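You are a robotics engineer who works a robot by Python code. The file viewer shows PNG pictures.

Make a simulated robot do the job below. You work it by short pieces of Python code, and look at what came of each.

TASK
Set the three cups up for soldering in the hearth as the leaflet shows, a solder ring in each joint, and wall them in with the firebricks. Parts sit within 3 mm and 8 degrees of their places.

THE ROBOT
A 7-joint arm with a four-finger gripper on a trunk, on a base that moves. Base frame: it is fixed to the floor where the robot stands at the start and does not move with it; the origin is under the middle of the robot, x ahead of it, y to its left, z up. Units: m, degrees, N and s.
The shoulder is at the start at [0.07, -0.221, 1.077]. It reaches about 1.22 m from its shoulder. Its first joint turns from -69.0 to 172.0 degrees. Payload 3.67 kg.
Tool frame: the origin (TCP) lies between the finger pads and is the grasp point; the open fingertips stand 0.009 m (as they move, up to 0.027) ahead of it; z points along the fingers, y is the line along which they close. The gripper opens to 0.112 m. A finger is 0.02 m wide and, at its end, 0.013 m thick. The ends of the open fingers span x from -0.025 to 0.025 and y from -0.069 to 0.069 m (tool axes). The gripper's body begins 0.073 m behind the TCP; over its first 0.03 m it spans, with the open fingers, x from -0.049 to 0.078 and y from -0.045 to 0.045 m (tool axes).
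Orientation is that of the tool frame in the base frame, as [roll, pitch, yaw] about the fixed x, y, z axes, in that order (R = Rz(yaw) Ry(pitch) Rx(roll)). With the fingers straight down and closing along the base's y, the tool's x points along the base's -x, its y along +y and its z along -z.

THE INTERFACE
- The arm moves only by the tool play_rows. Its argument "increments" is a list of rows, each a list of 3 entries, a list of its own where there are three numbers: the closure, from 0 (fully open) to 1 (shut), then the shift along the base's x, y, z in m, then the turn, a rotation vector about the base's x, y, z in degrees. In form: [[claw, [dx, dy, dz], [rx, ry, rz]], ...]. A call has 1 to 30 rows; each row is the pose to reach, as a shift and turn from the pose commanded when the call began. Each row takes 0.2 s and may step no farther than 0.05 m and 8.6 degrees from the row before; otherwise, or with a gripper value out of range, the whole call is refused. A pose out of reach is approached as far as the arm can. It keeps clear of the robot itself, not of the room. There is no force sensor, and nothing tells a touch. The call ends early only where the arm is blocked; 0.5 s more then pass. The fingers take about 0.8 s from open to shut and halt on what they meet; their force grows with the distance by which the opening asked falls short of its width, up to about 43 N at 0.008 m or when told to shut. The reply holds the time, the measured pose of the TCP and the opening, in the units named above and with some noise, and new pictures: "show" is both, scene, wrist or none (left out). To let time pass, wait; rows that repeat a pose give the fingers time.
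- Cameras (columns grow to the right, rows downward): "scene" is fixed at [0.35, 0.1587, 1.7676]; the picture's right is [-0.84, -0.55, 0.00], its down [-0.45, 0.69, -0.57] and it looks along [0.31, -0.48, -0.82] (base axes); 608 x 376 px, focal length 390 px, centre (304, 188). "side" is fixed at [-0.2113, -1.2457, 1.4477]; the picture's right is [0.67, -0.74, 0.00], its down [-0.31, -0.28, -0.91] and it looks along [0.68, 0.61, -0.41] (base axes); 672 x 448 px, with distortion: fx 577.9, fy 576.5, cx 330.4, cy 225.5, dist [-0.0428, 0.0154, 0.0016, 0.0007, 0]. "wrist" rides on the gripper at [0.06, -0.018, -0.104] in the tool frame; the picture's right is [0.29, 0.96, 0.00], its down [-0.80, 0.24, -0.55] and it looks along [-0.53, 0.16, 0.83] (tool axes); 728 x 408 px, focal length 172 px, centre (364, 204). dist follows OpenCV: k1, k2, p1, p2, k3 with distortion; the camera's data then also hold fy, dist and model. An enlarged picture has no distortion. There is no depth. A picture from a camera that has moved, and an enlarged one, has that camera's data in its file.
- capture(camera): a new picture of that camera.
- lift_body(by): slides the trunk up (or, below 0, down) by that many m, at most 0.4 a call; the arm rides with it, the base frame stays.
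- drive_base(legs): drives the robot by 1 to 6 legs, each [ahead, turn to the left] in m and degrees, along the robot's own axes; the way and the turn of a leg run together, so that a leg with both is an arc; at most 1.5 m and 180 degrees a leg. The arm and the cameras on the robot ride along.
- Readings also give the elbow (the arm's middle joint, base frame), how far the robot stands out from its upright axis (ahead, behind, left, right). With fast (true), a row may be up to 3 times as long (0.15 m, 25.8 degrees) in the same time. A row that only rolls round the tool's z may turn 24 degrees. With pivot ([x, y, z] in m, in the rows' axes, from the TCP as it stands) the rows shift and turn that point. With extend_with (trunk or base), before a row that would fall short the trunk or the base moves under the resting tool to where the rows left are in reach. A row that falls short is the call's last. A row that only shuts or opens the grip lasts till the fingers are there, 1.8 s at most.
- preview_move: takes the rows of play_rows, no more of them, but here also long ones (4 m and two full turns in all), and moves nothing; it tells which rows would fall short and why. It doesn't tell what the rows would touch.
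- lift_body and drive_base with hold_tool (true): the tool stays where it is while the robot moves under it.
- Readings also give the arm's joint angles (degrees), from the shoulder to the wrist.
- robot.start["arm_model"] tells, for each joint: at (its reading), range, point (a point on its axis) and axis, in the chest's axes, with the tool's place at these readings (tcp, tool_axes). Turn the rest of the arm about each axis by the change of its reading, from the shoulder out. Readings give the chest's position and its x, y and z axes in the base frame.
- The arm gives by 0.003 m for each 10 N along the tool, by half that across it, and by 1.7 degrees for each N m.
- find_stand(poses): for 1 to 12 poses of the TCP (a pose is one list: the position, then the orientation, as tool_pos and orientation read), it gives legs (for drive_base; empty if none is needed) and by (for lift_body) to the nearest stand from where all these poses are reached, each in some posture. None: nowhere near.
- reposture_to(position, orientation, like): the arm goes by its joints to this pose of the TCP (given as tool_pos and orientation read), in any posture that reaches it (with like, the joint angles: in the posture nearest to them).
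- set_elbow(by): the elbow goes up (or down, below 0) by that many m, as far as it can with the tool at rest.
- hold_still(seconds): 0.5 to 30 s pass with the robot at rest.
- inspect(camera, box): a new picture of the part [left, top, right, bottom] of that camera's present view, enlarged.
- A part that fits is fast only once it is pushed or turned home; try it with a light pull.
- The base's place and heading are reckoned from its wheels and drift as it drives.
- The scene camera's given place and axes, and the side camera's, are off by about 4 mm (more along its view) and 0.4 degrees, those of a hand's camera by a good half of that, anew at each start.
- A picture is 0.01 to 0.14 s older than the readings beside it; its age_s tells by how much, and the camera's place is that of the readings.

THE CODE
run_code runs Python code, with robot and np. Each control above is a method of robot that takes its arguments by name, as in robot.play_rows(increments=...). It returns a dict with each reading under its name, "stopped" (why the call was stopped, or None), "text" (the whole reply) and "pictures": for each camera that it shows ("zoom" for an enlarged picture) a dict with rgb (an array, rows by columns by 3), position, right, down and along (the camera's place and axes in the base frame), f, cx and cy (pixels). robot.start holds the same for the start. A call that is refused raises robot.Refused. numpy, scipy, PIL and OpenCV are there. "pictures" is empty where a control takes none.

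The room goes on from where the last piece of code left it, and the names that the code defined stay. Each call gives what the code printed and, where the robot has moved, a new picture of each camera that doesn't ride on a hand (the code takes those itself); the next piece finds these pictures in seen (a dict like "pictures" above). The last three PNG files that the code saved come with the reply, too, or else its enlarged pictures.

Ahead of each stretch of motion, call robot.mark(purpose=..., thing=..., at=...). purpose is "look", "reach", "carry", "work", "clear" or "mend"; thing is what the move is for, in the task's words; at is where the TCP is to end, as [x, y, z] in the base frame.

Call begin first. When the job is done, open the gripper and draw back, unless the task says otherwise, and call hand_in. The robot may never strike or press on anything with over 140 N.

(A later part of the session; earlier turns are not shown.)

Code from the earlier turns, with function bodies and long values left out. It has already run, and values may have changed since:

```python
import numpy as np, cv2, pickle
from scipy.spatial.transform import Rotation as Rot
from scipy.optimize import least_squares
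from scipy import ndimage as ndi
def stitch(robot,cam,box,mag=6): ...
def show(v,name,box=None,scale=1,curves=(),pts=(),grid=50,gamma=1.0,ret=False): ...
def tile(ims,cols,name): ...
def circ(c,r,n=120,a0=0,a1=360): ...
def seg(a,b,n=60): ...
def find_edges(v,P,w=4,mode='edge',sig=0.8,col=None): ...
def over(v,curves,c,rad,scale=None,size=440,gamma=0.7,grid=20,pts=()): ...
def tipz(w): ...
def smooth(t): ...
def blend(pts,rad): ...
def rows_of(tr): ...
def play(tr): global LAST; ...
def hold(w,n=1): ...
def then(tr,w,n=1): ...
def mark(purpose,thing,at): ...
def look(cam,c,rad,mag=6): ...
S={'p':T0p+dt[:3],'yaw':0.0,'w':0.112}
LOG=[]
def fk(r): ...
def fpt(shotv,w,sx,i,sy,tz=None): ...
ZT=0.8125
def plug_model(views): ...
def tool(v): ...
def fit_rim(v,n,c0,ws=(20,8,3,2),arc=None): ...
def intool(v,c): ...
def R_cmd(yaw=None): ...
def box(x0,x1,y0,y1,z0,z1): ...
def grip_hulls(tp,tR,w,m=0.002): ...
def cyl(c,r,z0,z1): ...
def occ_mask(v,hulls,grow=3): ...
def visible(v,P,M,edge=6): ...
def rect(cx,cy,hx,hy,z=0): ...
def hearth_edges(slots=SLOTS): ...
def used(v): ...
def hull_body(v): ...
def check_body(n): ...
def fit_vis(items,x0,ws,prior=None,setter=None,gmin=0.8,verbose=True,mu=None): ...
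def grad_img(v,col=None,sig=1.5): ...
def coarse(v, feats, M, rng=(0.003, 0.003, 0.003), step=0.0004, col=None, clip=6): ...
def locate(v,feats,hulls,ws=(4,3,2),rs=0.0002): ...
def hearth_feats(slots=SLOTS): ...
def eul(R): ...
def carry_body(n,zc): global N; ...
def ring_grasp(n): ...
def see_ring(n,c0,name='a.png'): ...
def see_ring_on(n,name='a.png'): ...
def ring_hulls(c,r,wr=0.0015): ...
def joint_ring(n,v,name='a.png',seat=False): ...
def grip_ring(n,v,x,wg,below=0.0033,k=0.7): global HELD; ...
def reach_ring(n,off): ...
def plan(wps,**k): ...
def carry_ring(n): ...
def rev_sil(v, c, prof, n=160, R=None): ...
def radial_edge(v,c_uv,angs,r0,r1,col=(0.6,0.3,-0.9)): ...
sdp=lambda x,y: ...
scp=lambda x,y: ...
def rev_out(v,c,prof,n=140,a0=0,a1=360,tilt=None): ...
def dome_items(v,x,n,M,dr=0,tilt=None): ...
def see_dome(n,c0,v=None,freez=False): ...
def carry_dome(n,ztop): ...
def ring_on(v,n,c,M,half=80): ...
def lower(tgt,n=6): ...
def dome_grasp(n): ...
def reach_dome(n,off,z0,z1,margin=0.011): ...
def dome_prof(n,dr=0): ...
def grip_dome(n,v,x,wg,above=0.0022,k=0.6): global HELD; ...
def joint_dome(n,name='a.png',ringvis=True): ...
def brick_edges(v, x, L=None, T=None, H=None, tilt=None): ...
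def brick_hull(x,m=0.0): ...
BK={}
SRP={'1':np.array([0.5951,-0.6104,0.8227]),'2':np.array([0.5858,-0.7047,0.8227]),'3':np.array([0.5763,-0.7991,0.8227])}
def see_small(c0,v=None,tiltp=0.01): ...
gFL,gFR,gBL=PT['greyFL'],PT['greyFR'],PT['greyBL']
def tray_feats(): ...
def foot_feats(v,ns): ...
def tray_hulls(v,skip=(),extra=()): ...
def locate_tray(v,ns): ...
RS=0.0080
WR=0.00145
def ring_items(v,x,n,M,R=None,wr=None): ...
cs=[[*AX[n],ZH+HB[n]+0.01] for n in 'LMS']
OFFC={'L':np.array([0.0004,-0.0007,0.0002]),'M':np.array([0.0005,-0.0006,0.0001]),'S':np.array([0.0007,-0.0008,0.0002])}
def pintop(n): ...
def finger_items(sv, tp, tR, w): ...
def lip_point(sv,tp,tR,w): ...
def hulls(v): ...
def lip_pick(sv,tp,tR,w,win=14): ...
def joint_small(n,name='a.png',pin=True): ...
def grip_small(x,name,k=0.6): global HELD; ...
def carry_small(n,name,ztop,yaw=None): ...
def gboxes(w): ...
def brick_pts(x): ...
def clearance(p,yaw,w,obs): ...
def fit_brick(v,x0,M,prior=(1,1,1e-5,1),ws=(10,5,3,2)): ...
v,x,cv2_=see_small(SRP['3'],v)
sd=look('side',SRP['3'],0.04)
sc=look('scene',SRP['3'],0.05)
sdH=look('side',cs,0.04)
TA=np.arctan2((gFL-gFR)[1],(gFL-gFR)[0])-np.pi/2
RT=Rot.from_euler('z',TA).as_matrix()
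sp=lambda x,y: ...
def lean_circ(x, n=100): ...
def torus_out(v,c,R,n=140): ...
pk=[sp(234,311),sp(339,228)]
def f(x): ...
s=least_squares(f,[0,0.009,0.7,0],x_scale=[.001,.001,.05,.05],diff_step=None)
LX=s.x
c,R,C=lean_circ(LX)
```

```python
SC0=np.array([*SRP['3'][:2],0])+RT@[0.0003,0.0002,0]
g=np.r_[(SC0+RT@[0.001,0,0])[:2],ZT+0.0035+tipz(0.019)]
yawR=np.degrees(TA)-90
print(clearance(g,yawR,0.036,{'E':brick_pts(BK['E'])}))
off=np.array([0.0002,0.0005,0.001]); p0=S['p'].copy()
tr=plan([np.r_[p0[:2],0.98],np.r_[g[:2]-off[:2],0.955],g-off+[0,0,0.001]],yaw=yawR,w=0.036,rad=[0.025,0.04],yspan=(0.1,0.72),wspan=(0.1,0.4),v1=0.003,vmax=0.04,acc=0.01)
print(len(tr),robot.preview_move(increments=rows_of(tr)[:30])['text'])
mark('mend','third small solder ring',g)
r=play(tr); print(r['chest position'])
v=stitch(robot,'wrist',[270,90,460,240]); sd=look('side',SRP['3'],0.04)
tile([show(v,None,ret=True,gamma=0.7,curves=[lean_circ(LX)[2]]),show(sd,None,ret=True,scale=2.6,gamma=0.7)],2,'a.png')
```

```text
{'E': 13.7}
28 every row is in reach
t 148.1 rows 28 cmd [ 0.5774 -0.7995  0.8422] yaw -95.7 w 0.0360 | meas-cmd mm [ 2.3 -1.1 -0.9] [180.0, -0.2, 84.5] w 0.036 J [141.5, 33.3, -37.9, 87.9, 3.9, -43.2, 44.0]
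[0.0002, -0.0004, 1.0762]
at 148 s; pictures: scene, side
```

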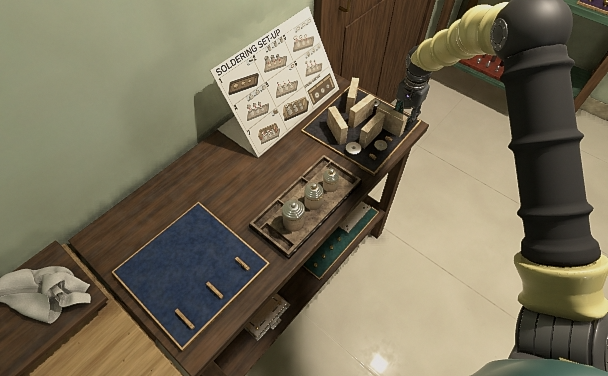

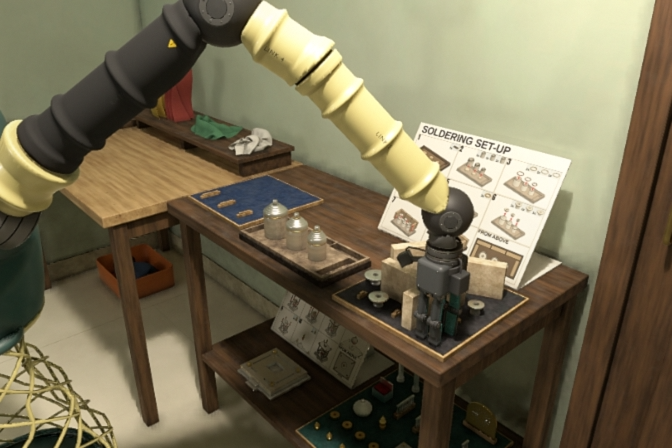

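View /workdir/runs/start0/a.png

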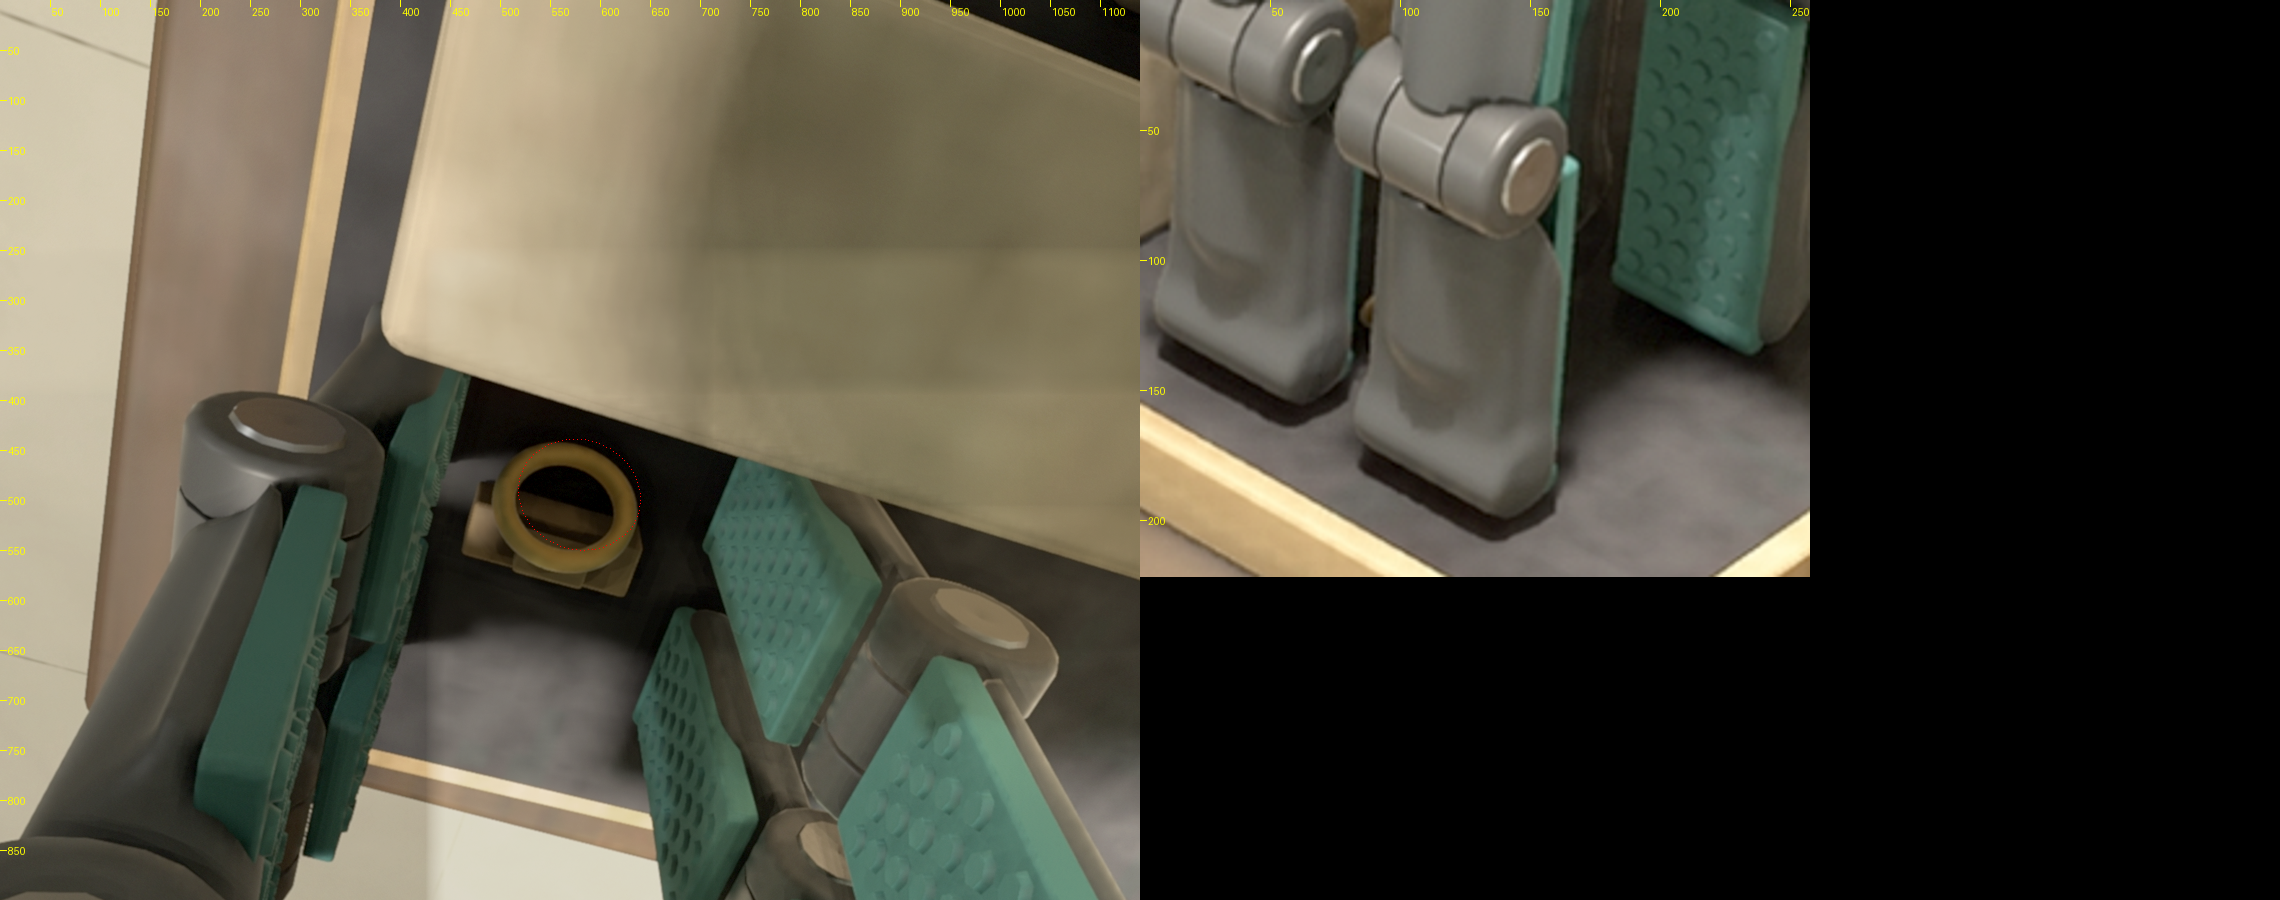

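```python
cv=locate_tray(v,''); tp,tR=tool(v); w=LAST['gripper_width']
s2=np.array([1757-1140,347])/2.6
ps,_=sd.pose(); lp=lip_point(sd,tp,tR,w); print('lip pred',sd.proj(lp),'seen',s2)
e0=v.extra.copy(); M=occ_mask(v,tray_hulls(v),4); tf=tray_feats()
E=[find_edges(v,f_[0],3,f_[1],sig=1.0) for f_ in tf]; OK=[(e[2]>1.5)&visible(v,f_[0],M) for e,f_ in zip(E,tf)]
def f(x):
    v.extra=e0+np.r_[v.R0@x,0,0,0]
    r=np.concatenate([((v.proj(f_[0])-e[0])*e[1]).sum(1)[ok] for f_,e,ok in zip(tf,E,OK)])
    return np.r_[r*0.3,(sd.proj(lp+x)-s2)/0.7,x/0.002]
s=least_squares(f,np.zeros(3),x_scale=0.001); f(s.x); print(s.x,s.fun[-5:]); tp,tR=tool(v); print('tool-cmd',(tp-S['p'])*1000,'tips over tray',tp[2]-tipz(w)-ZT)
def lean_items(x):
    c,R,_=lean_circ(x); o,i=torus_out(v,c,R); return [(v,o,'+',None,(0.6,0.3,-0.9)),(v,i,'-',None,(0.6,0.3,-0.9))]
d=coarse(v,[(q[1],q[2]) for q in lean_items(LX)],None,rng=(0.003,0.003,0),col=(0.6,0.3,-0.9),clip=3); d=d@RT
LX2=fit_vis(lean_items,LX+[d[0],d[1],0,0],(5,3,2),prior=[1,1,0.1,0.1],gmin=0.3); print(np.degrees(LX2[2:]))
c,R,C=lean_circ(LX2); print('ring in tool',intool(v,c))
def bar(zt=0.8208,hl=0.0115,hw=0.0039): return [SC0+[0,0,zt]+e@RT.T for e in rect(0,0,hl,hw)]
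for uv in [(462,552),(625,597),(642.5,547),(470,503)]: P_=v.onz(np.array(uv,float),0.8208); print(intool(v,P_),((P_-SC0)@RT)[:2])
tile([show(v,None,box=(430,410,680,630),scale=3.4,ret=True,gamma=0.5,curves=used(v)+bar(),grid=20),show(sd,None,ret=True,scale=2.4,gamma=0.7,pts=[lip_point(sd,tp,tR,w)],curves=[C])],2,'a.png')
```

```text
fit [ 0.0002  0.      0.     -0.     -0.      0.    ] mad 0.01 n 19
tool-cmd [ 0.9 -1.6 -0.6] [-179.89   -0.09   84.67]
lip pred [238.3919 136.577 ] seen [237.3077 133.4615]
[0.0002 0.0006 0.0008] [0.0106 0.0506 0.0854 0.2784 0.3928]
tool-cmd [ 1.092  -1.0355  0.2014] tips over tray 0.0034324727765004948
fit [0.0001 0.0058 0.953  0.0918] mad 0.23 n 280
[54.6041  5.2574]
ring in tool [ 0.007  -0.0022  0.0219]
[-0.0031 -0.0136  0.0216] [-0.0116 -0.0046]
[-0.0034  0.0095  0.0216] [ 0.0115 -0.0047]
[0.0045 0.0093 0.0216] [0.0113 0.0032]
[ 0.0041 -0.0143  0.0216] [-0.0123  0.0026]
at 148 s; pictures: a.png
```

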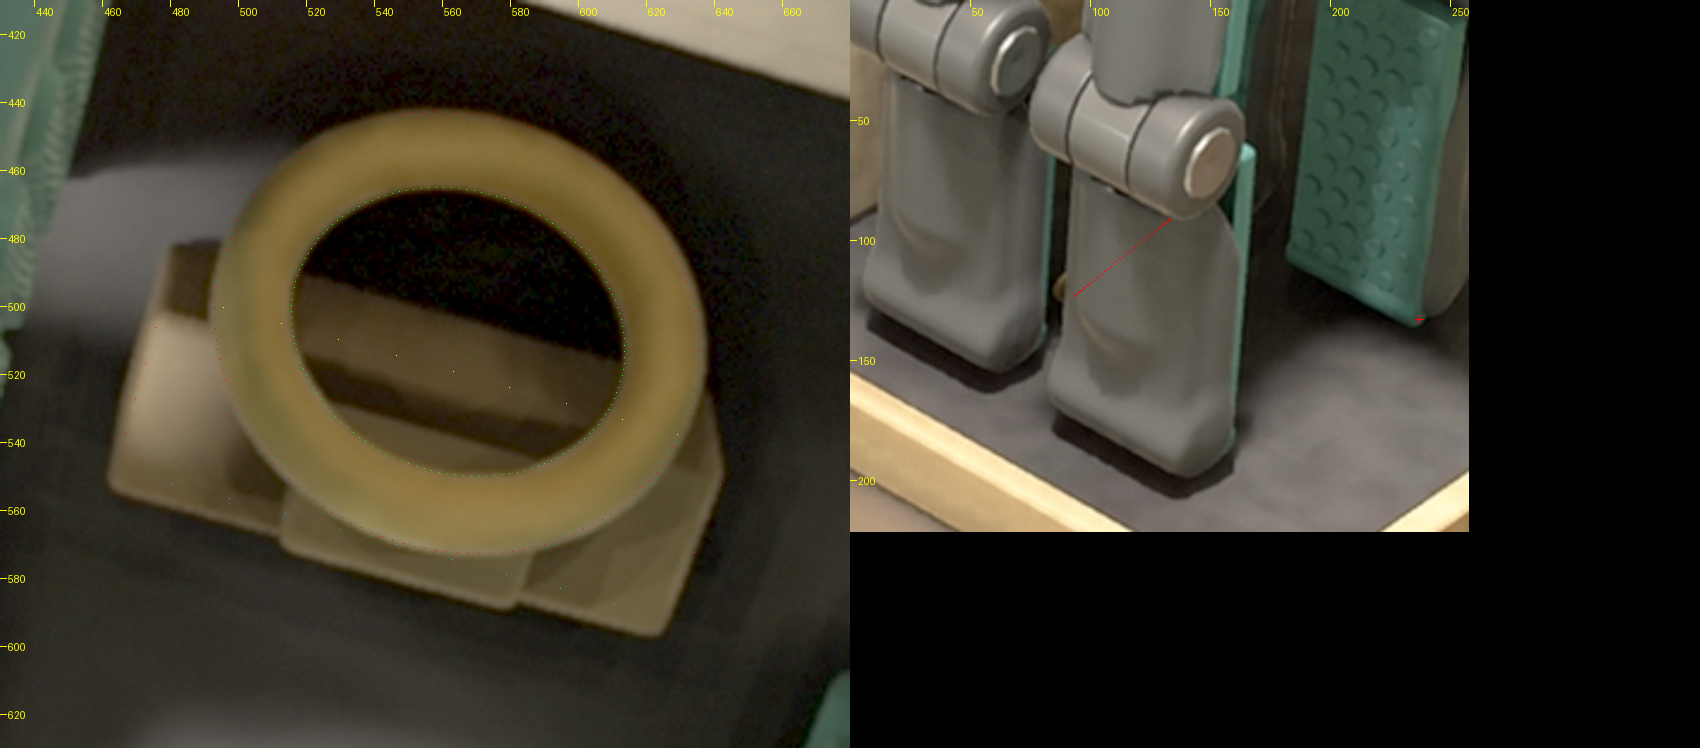

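```python
def stand_state(name='a.png'):
    global v,sd
    v=stitch(robot,'wrist',[290,120,420,220]); sd=look('side',SRP['3'],0.04); w=LAST['gripper_width']
    tp,tR=tool(v); t0=S['p']+np.array([0.001,-0.001,0.0002])-tp; v.extra=np.r_[v.R0@t0,0,0,0]; tp,tR=tool(v)
    pk=lip_pick2(sd,tp,tR,w); lp=lip_point(sd,tp,tR,w); M=occ_mask(v,grip_hulls(tp,tR,w,-0.0002),1)
    def st(x): v.extra=np.r_[v.R0@(t0+x),0,0,0]
    edges=[SC1+[0,0,0.8208]+e@RT.T for e in (seg((-0.011,-0.0039,0),(-0.0055,-0.0039,0),12),seg((0.0055,-0.0039,0),(0.011,-0.0039,0),12),seg((0.0116,-0.003,0),(0.0116,0.003,0),12),seg((-0.0116,0.003,0),(-0.0116,-0.003,0),12))]
    d=coarse(v,[(e,'+') for e in edges],None,rng=(0.003,0.003,0),step=0.0002,clip=3); x=-d
    for wn in (4,2):
        st(x); E=[find_edges(v,e,wn,'+',sig=1.0) for e in edges]; OK=[(e[2]>0.4)&visible(v,c_,M) for e,c_ in zip(E,edges)]
        def f(x):
            st(x); r=np.concatenate([((v.proj(c_)-e[0])*e[1]).sum(1)[ok] for c_,e,ok in zip(edges,E,OK)])
            return np.r_[np.arcsinh(r)*0.5,(sd.proj(lp+x)-pk)/0.7,x/0.002]
        x=least_squares(f,x,x_scale=0.001).x
    st(x); tp,tR=tool(v)
    it=lambda y:[q[:3]+(M,)+q[4:] for q in lean_items(y)]
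    y=fit_vis(it,LX2,(8,4,2),prior=[1,1,0.1,0.1],gmin=0.3); c,R,C=lean_circ(y)
    print('bar in tool',intool(v,SC1+[0,0,0.8208]),'ring in tool',intool(v,c),'lean',np.degrees(y[2:]),'tool-cmd',((tp-S['p'])*1000).round(1),'chest',LAST['chest position'])
    tile([over(v,used(v)+edges,c,0.022,size=760,gamma=0.5),show(sd,None,ret=True,scale=2.4,gamma=0.7,pts=[pk,lip_point(sd,tp,tR,w)])],2,name)
    return y
def lip_pick2(sv,tp,tR,w,win=14):
    uv=sv.proj(lip_point(sv,tp,tR,w)); u0,v0=int(uv[0]),int(uv[1]); k=4
    sub=sv.rgb[v0-win:v0+win,u0-win:u0+win].astype(np.float32); sub=cv2.resize(sub,None,fx=k,fy=k,interpolation=cv2.INTER_CUBIC)
    m=((sub[...,1]-sub[...,0])/(sub[...,1]+sub[...,0]+10)>0.10)
    lab,nl=ndi.label(m); m=lab==(np.bincount(lab.ravel())[1:].argmax()+1)
    ys,xs=np.nonzero(m); sgn=np.sign(uv[0]-sv.proj(tp)[0]); dd=np.array([0.45*sgn,0.89]); s=xs*dd[0]+ys*dd[1]; top=s>s.max()-2
    e=np.array([xs[top].mean()+0.5,ys[top].mean()+0.5])/k+[u0-win,v0-win]
    return e-dd*0.0009*sv.f/np.linalg.norm(tp-sv.pose()[0])
SC1=SC0+RT@[-0.0002,-0.0008,0]
d=R_cmd()@np.array([0.0002,-0.0017,0]); p0=S['p'].copy(); tgt=p0+d
mark('mend','third small solder ring',tgt)
play([(p0+d*0.4,S['yaw'],0.036),(p0+d*0.85,S['yaw'],0.032),(tgt,S['yaw'],0.027)])
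LX2=stand_state()
```

```text
t 149.1 rows 3 cmd [ 0.5757 -0.7992  0.8422] yaw -95.7 w 0.0270 | meas-cmd mm [ 1.1 -1.2  0.4] [180.0, -0.3, 84.5] w 0.0272 J [141.8, 33.2, -38.1, 88.2, 3.8, -43.2, 43.9]
fit [-0.      0.006   0.9519  0.0892] mad 0.23 n 280
bar in tool [ 0.     -0.0003  0.0221] ring in tool [ 0.0066 -0.0004  0.0225] lean [54.5418  5.1102] tool-cmd [ 0.9 -0.7  0.8] chest [0.0002, -0.0005, 1.0762]
at 149 s; pictures: scene, side, a.png
```

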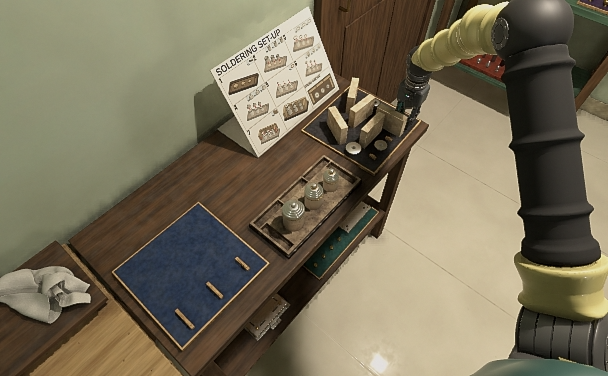

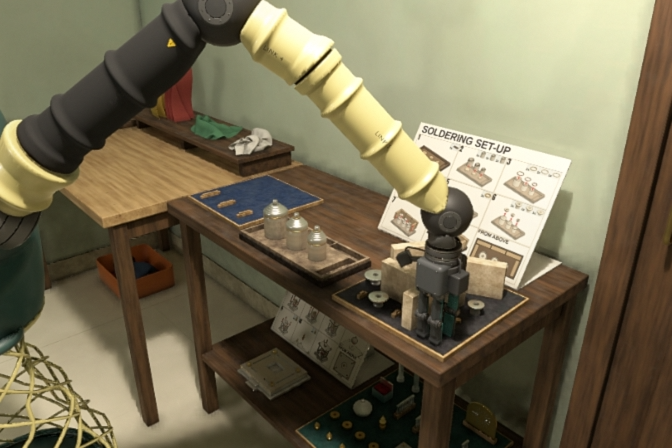

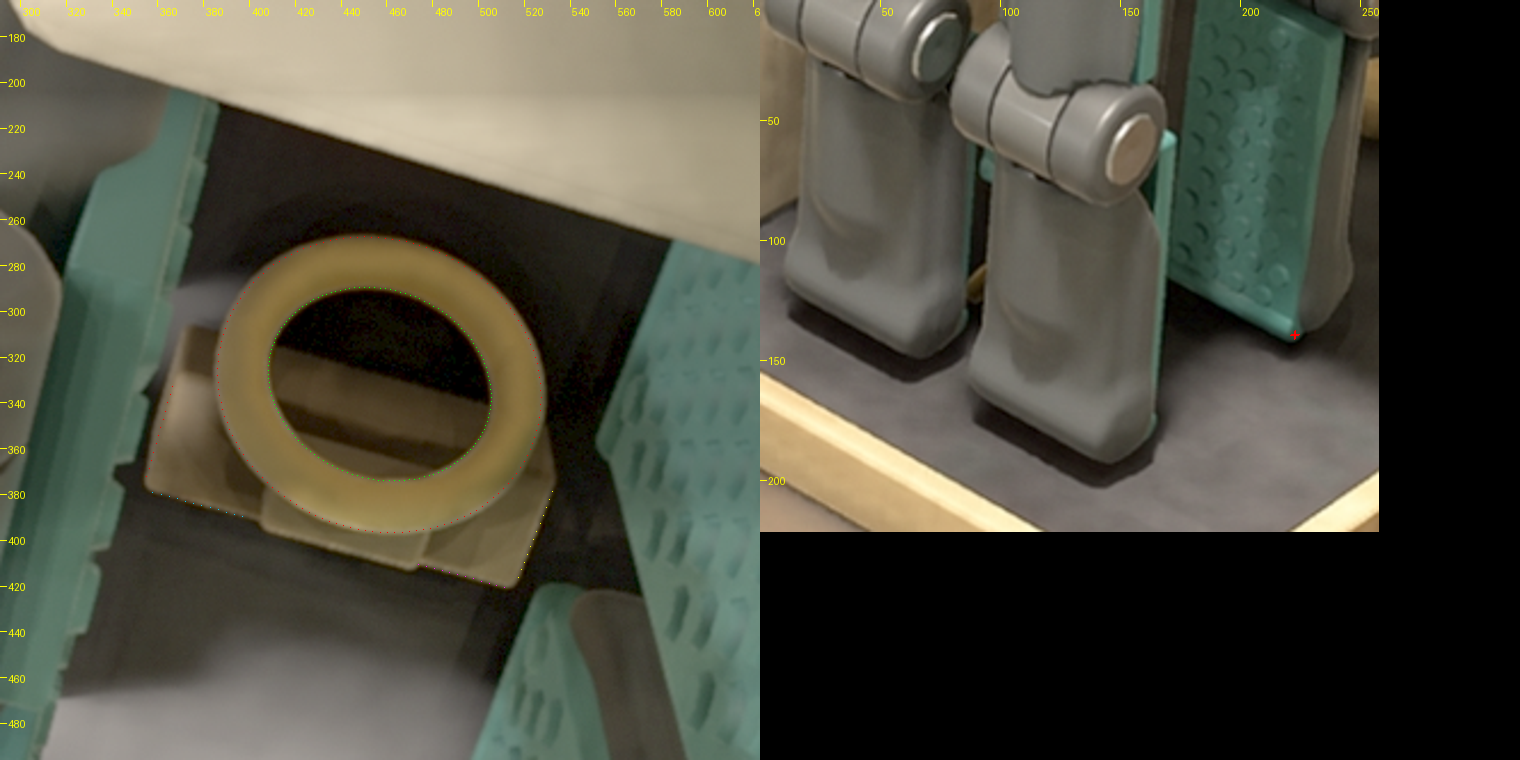

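```python
p0=S['p'].copy(); R_=R_cmd()
mark('mend','third small solder ring',p0+R_@[-0.0009,-0.0002,0.0003])
q1=p0+R_@[-0.0002,-0.0002,0.0003]; q2=p0+R_@[-0.0009,-0.0002,0.0003]
play([(q1,S['yaw'],0.0212),(q2,S['yaw'],0.0212)])
assert LAST['gripper_width']<0.0222
LX2=stand_state()
```

```text
t 150.1 rows 2 cmd [ 0.5755 -0.8     0.8419] yaw -95.7 w 0.0212 | meas-cmd mm [ 0.7 -1.1 -0.9] [-179.9, -0.3, 84.5] w 0.0209 J [141.8, 33.3, -38.1, 88.1, 3.8, -43.2, 43.8]
fit [-0.0001  0.006   0.9532  0.0821] mad 0.24 n 233
bar in tool [0.0006 0.0006 0.0217] ring in tool [0.0073 0.0004 0.022 ] lean [54.6125  4.7029] tool-cmd [ 0.2 -0.3  0.6] chest [0.0002, -0.0005, 1.0762]
at 150 s; pictures: scene, side, a.png
```

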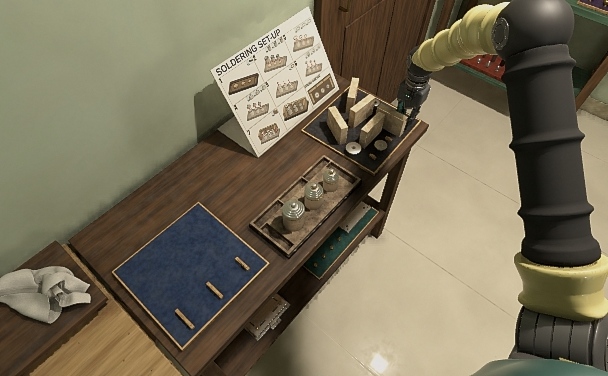

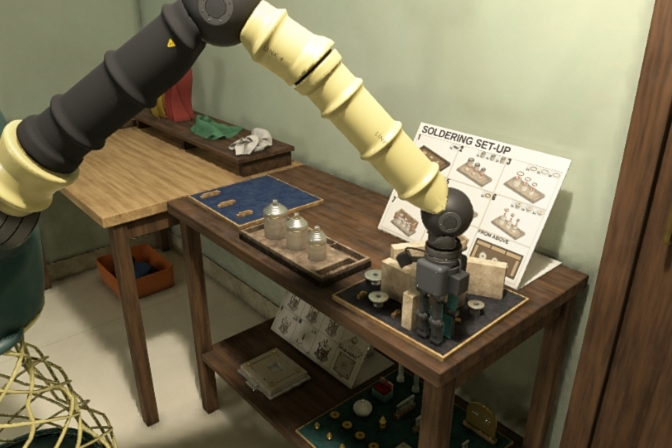

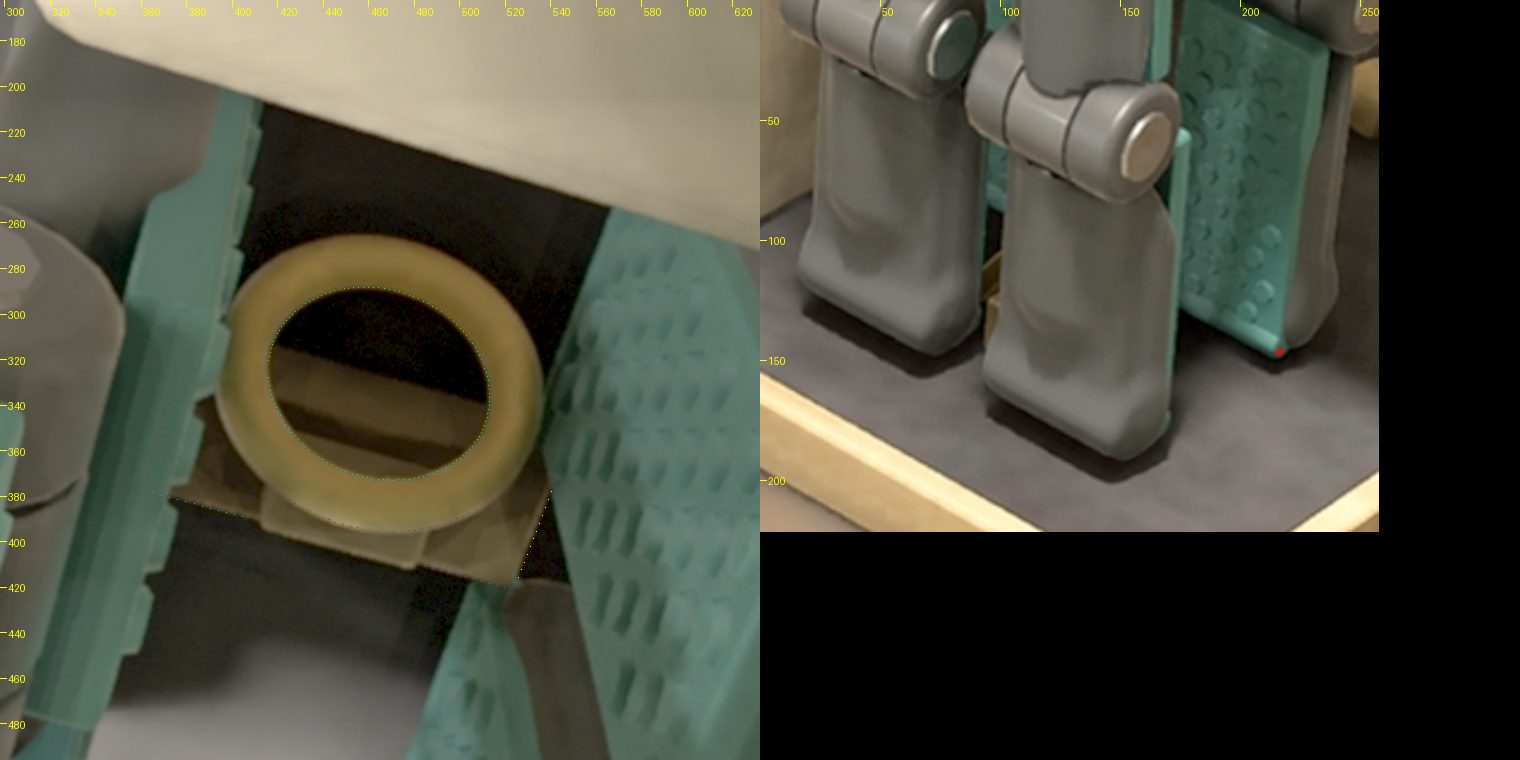

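```python
import inspect as _i
y=stand_state('a.png')
v=stitch(robot,'wrist',[230,70,480,260]); show(v,'b.png',scale=1.0)
print({k:(LAST[k] if k not in('pictures','text') else None) for k in LAST})
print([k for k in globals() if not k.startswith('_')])
```

```text
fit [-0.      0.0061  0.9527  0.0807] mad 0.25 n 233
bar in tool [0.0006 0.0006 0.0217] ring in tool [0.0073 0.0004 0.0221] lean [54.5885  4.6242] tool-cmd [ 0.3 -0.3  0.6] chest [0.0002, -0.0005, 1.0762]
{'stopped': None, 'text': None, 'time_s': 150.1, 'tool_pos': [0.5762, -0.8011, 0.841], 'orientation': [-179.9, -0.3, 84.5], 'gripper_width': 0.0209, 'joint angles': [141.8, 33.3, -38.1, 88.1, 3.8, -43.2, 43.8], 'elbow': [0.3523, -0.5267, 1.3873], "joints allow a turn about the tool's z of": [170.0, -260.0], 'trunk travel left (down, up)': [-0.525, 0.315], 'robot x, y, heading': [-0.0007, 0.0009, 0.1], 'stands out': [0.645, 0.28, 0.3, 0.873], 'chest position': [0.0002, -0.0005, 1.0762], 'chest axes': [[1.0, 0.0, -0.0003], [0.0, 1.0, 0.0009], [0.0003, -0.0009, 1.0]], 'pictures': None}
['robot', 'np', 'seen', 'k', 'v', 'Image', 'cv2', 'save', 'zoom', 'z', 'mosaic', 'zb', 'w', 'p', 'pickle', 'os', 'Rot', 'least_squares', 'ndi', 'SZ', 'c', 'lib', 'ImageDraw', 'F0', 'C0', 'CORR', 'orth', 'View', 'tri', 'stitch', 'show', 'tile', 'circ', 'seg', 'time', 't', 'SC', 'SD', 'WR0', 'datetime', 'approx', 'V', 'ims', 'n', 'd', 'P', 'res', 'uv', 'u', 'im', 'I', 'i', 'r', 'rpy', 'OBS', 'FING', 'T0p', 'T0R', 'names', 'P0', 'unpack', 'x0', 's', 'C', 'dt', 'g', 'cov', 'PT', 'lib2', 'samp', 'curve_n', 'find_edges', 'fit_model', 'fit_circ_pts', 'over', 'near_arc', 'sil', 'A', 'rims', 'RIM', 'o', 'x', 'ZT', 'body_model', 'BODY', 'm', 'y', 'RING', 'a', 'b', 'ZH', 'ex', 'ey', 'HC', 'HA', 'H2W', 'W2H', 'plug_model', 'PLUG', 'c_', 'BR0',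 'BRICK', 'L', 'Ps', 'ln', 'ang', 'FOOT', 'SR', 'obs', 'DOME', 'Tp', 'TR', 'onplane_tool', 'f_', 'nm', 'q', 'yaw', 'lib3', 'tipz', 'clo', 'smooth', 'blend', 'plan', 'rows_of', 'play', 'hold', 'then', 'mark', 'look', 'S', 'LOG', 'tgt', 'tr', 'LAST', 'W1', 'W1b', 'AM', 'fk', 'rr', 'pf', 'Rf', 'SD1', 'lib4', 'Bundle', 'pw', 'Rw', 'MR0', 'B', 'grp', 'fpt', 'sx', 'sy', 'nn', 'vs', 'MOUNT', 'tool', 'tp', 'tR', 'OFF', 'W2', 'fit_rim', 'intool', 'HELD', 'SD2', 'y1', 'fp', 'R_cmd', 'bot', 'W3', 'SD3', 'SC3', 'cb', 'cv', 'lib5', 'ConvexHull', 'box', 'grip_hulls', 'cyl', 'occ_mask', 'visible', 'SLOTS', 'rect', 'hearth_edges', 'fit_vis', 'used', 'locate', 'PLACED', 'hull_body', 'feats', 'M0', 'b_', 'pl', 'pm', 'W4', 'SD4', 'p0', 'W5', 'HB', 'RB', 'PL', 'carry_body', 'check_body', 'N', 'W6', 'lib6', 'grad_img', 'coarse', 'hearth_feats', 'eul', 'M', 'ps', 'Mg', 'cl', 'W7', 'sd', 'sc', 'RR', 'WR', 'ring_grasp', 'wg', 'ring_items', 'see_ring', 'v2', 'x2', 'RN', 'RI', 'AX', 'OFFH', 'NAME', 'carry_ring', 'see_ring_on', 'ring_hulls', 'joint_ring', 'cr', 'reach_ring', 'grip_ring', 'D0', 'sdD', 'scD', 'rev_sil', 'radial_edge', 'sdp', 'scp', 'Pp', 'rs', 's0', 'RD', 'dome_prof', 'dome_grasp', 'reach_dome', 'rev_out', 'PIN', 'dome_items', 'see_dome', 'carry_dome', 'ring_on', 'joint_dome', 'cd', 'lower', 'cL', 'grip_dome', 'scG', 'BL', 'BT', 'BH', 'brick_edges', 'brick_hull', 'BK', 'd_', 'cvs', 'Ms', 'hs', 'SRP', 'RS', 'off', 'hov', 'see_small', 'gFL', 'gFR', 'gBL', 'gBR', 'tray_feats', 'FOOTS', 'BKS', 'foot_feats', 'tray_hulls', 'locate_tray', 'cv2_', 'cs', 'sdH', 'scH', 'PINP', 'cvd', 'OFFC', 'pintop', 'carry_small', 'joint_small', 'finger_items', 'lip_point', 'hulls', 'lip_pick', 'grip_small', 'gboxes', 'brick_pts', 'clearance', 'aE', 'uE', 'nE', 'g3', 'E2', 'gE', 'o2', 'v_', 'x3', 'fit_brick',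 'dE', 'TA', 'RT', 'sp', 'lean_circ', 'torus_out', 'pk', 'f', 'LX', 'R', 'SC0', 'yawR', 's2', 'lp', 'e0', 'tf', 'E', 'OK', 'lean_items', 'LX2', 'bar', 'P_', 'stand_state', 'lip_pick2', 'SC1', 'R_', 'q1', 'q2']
at 150 s; pictures: a.png, b.png
```

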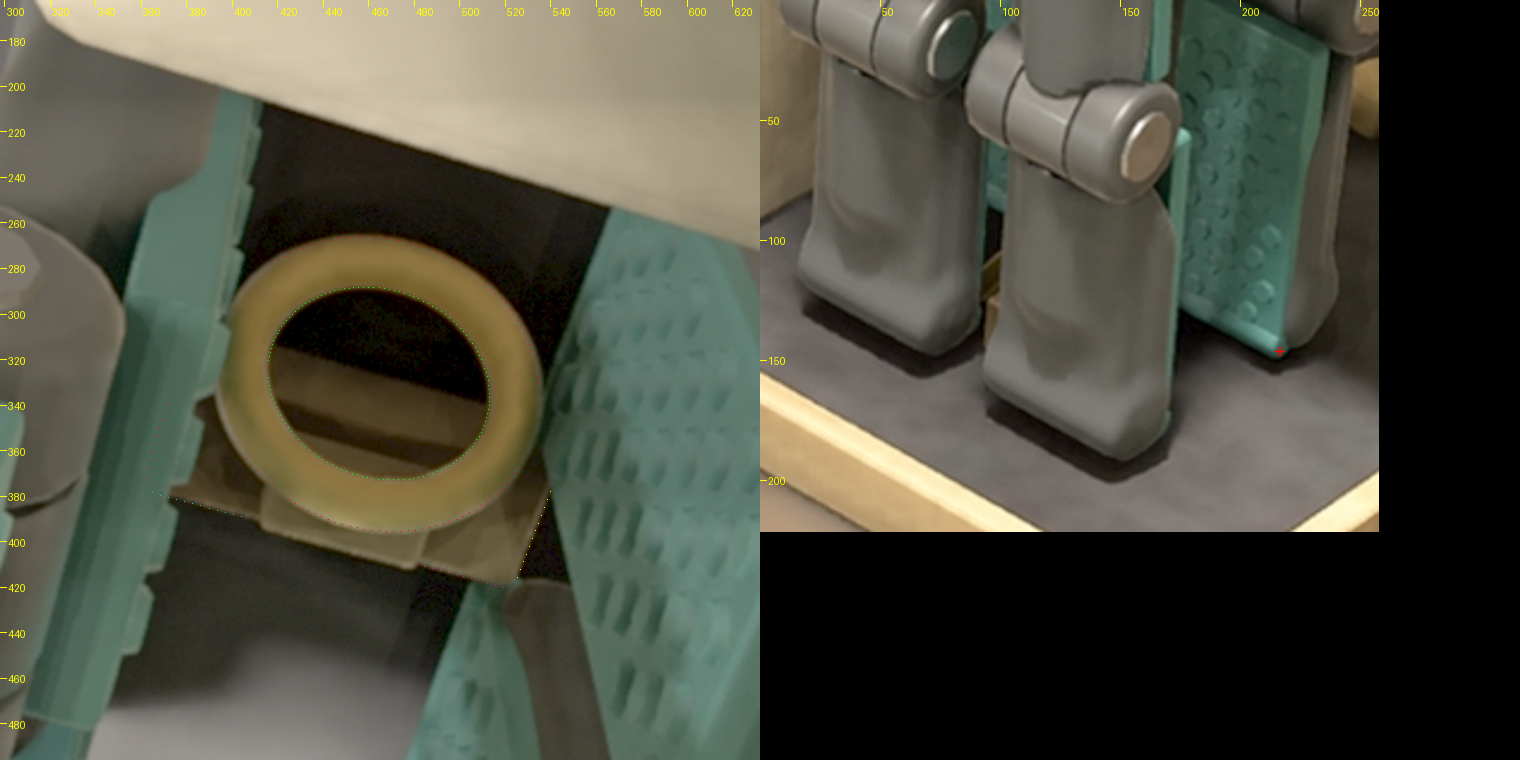

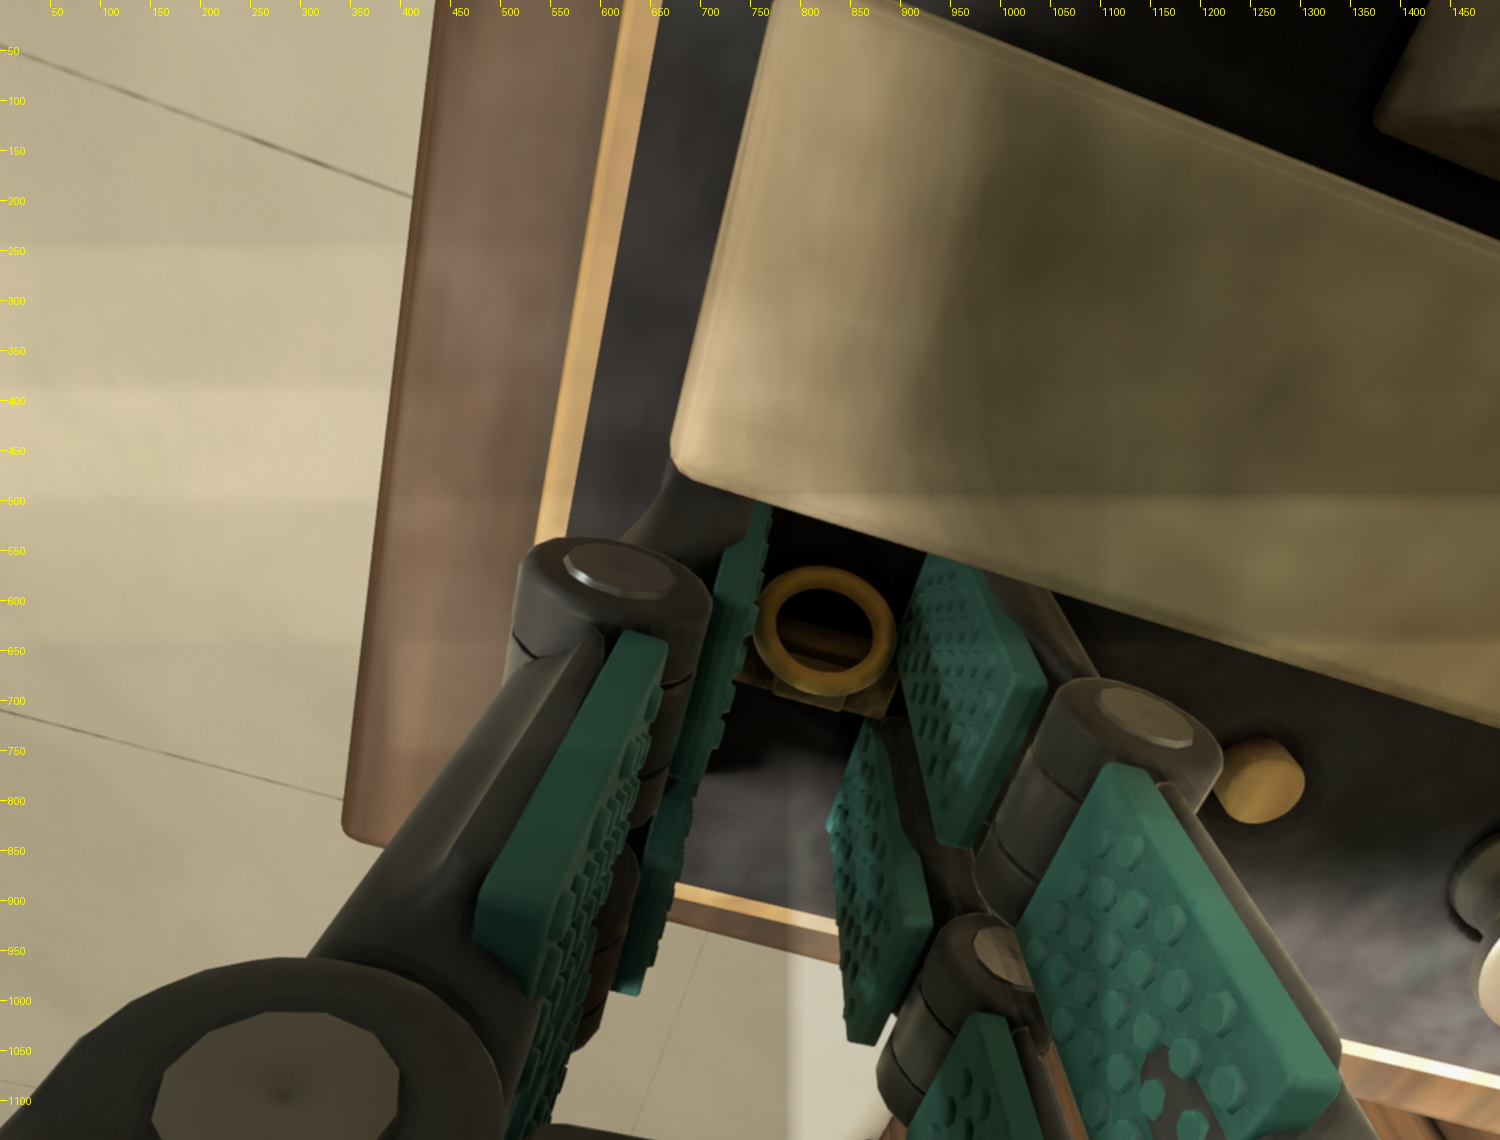

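```python
mark('mend','small solder ring',S['p'])
hold(0.0155,1)
print(LAST['gripper_width'])
y=stand_state('a.png')
```

```text
0.0209
fit [-0.      0.0061  0.954   0.082 ] mad 0.24 n 233
bar in tool [0.0006 0.0005 0.0216] ring in tool [0.0073 0.0004 0.022 ] lean [54.658   4.6977] tool-cmd [ 0.3 -0.4  0.5] chest [0.0002, -0.0005, 1.0762]
at 150 s; pictures: a.png
```

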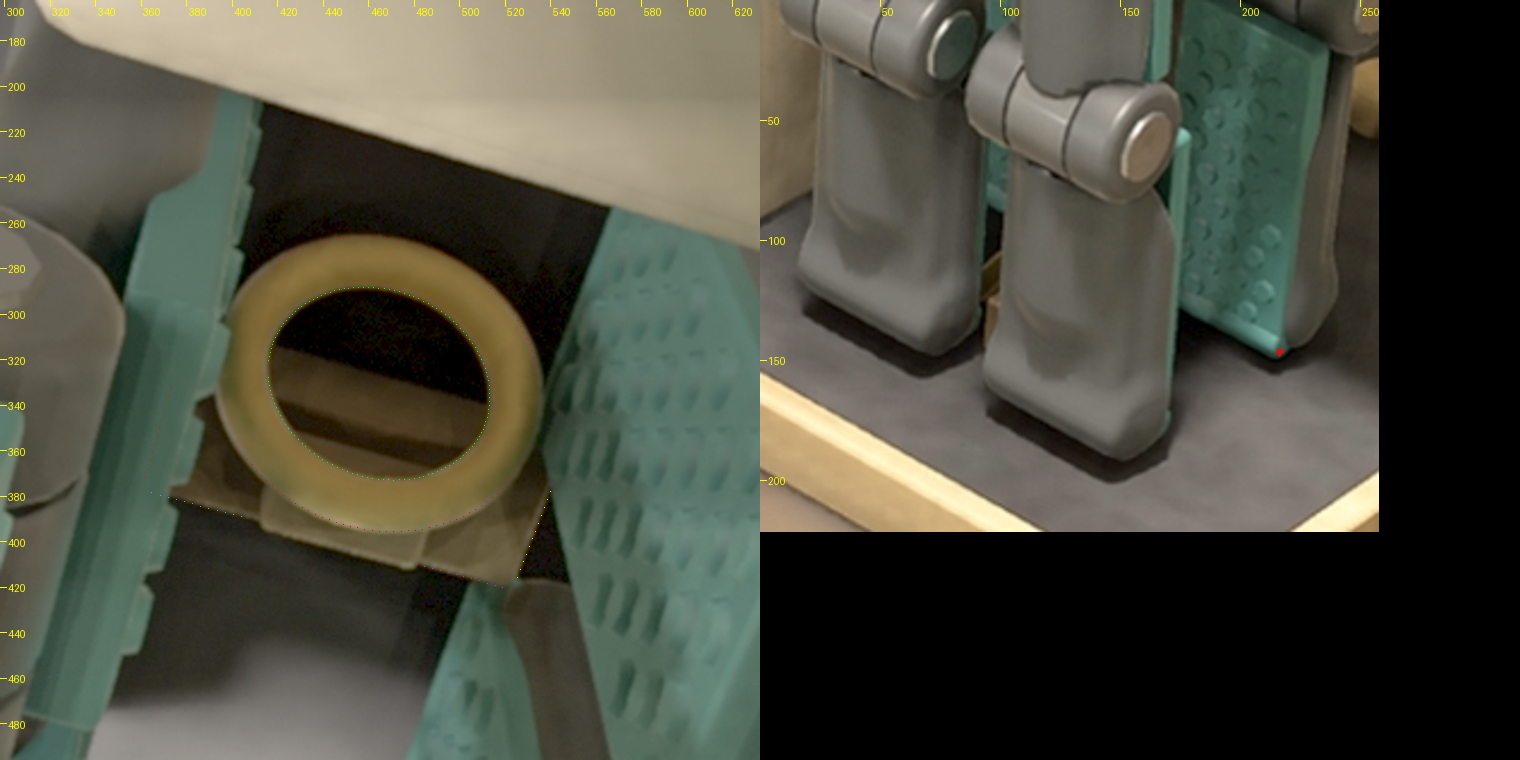

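```python
tr=hold(0.0155,1); print(tr)
mark('mend','small solder ring',S['p'])
play(tr)
print(LAST['gripper_width'])
y=stand_state('a.png')
```

```text
[(array([ 0.5755, -0.8   ,  0.8419]), np.float64(-95.65352123311166), 0.0155)]
t 150.7 rows 1 cmd [ 0.5755 -0.8     0.8419] yaw -95.7 w 0.0155 | meas-cmd mm [ 0.5 -1.1 -0.8] [179.7, -0.1, 84.5] w 0.018 J [141.9, 33.2, -38.2, 88.5, 3.8, -42.6, 43.8]
0.018
fit [-0.0015  0.0061  0.9338  0.0786] mad 0.27 n 178
bar in tool [0.0009 0.0017 0.0218] ring in tool [0.0076 0.0002 0.0222] lean [53.5039  4.5023] tool-cmd [-1.  -0.3  0.7] chest [0.0002, -0.0004, 1.0762]
at 151 s; pictures: scene, side, a.png
```

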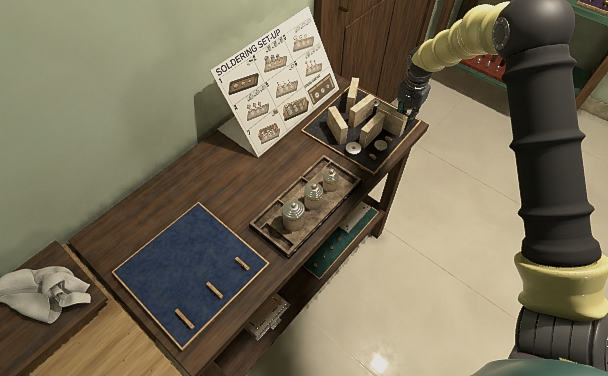

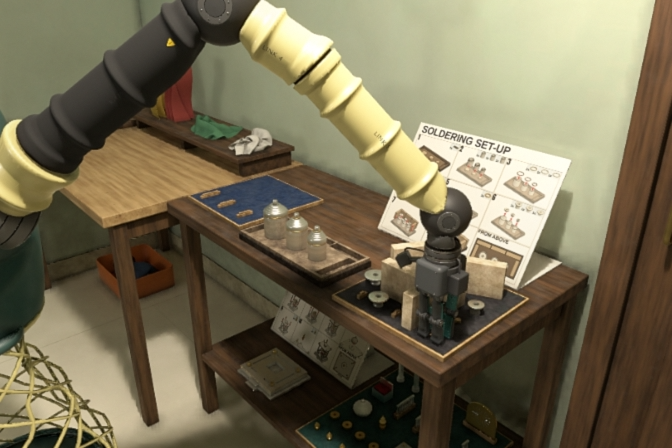

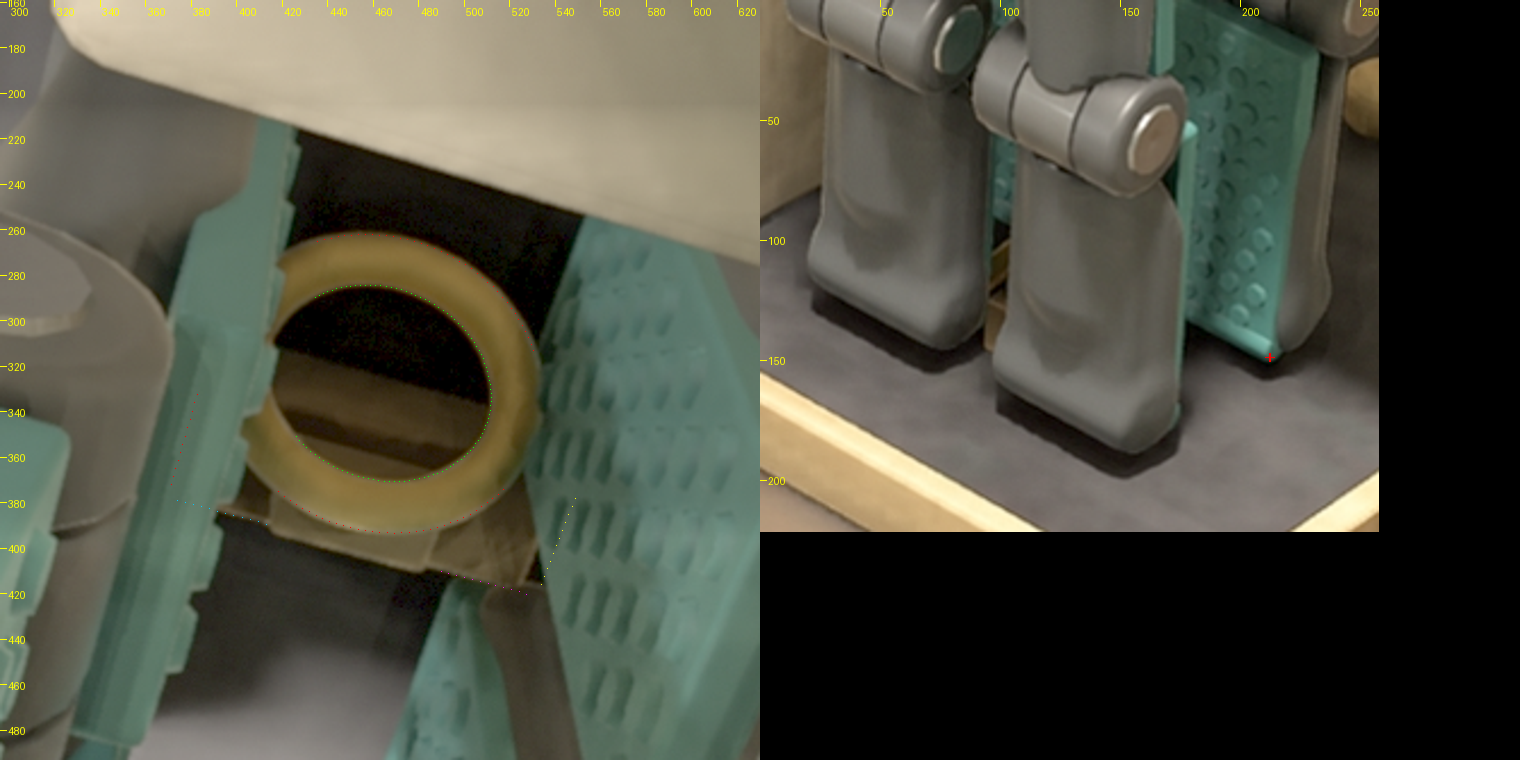

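```python
HELD=np.array([0.0075,0.0,0.0222]); th=np.radians(53.5)
Rn=R_cmd(TA if abs(TA)>1 else np.degrees(TA)); print(TA,Rn.round(3),SC1)
yawN=-5.65
ext=R_cmd(yawN)[:,0]
cring=np.r_[SC1[:2],0.8208+0.0045+0.008*np.sin(th)+0.00145]+ext*(0.0076-0.008*np.cos(th))
tgt=cring-R_cmd(yawN)@HELD-np.array([0.0005,-0.0003,0.0007]); print(tgt)
p0=S['p'].copy()
tr=[]
for a in (0.0015,0.005,0.011,0.017): tr.append((p0+[0,0,a],S['yaw'],S['w']))
n=14
p1=tr[-1][0]
for i in range(1,n+1):
    a=i/n
    # trapezoid yaw profile
    prof=np.cumsum(np.minimum(1,np.minimum(np.arange(1,n+1)/3.0,(n+1-np.arange(1,n+1))/3.5))); b=prof[i-1]/prof[-1]
    q=p1+(tgt-p1)*smooth(a)+np.array([0,-0.010,0.008])*np.sin(np.pi*a)**1.0*(1 if i<n else 0)
    tr.append((q,S['yaw']+(yawN-S['yaw'])*b,S['w']))
obs={k:brick_pts(BK[k]) for k in 'EB'}
for q,y_,w_ in tr: print(q.round(4),round(y_,1),clearance(q,y_,0.018,obs))
print(robot.preview_move(increments=rows_of(tr))['text'][:600])
```

```text
-0.09867255984920842 [[-0.995  0.099  0.   ]
 [ 0.099  0.995  0.   ]
 [ 0.     0.    -1.   ]] [ 0.5763 -0.7997  0.    ]
[ 0.5805 -0.7999  0.8547]
[ 0.5755 -0.8     0.8434] -95.7 {'E': 14.9, 'B': 28.6}
[ 0.5755 -0.8     0.8469] -95.7 {'E': 14.9, 'B': 32.1}
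[ 0.5755 -0.8     0.8529] -95.7 {'E': 14.9, 'B': 38.1}
[ 0.5755 -0.8     0.8589] -95.7 {'E': 14.9, 'B': 44.1}
[ 0.5755 -0.8023  0.8606] -93.1 {'E': 15.9, 'B': 45.8}
[ 0.5757 -0.8044  0.8621] -88.0 {'E': 15.6, 'B': 47.4}
[ 0.576  -0.8063  0.8634] -80.3 {'E': 14.4, 'B': 50.2}
[ 0.5764 -0.8078  0.8643] -72.6 {'E': 13.4, 'B': 53.9}
[ 0.5769 -0.809   0.8649] -64.9 {'E': 12.7, 'B': 54.7}
[ 0.5774 -0.8097  0.865 ] -57.2 {'E': 12.2, 'B': 56.1}
[ 0.578  -0.81    0.8648] -49.6 {'E': 12.0, 'B': 58.1}
[ 0.5785 -0.8097  0.8641] -41.9 {'E': 11.6, 'B': 60.5}
[ 0.579  -0.8089  0.8631] -34.2 {'E': 11.3, 'B': 61.5}
[ 0.5795 -0.8077  0.8618] -26.5 {'E': 11.3, 'B': 60.5}
[ 0.5799 -0.8061  0.8602] -18.8 {'E': 11.8, 'B': 57.4}
[ 0.5802 -0.8042  0.8584] -12.2 {'E': 12.0, 'B': 52.9}
[ 0.5804 -0.8021  0.8565] -7.8 {'E': 11.6, 'B': 48.9}
[ 0.5805 -0.7999  0.8547] -5.7 {'E': 9.5, 'B': 45.8}
every row is in reach
at 151 s; pictures: scene, side
```

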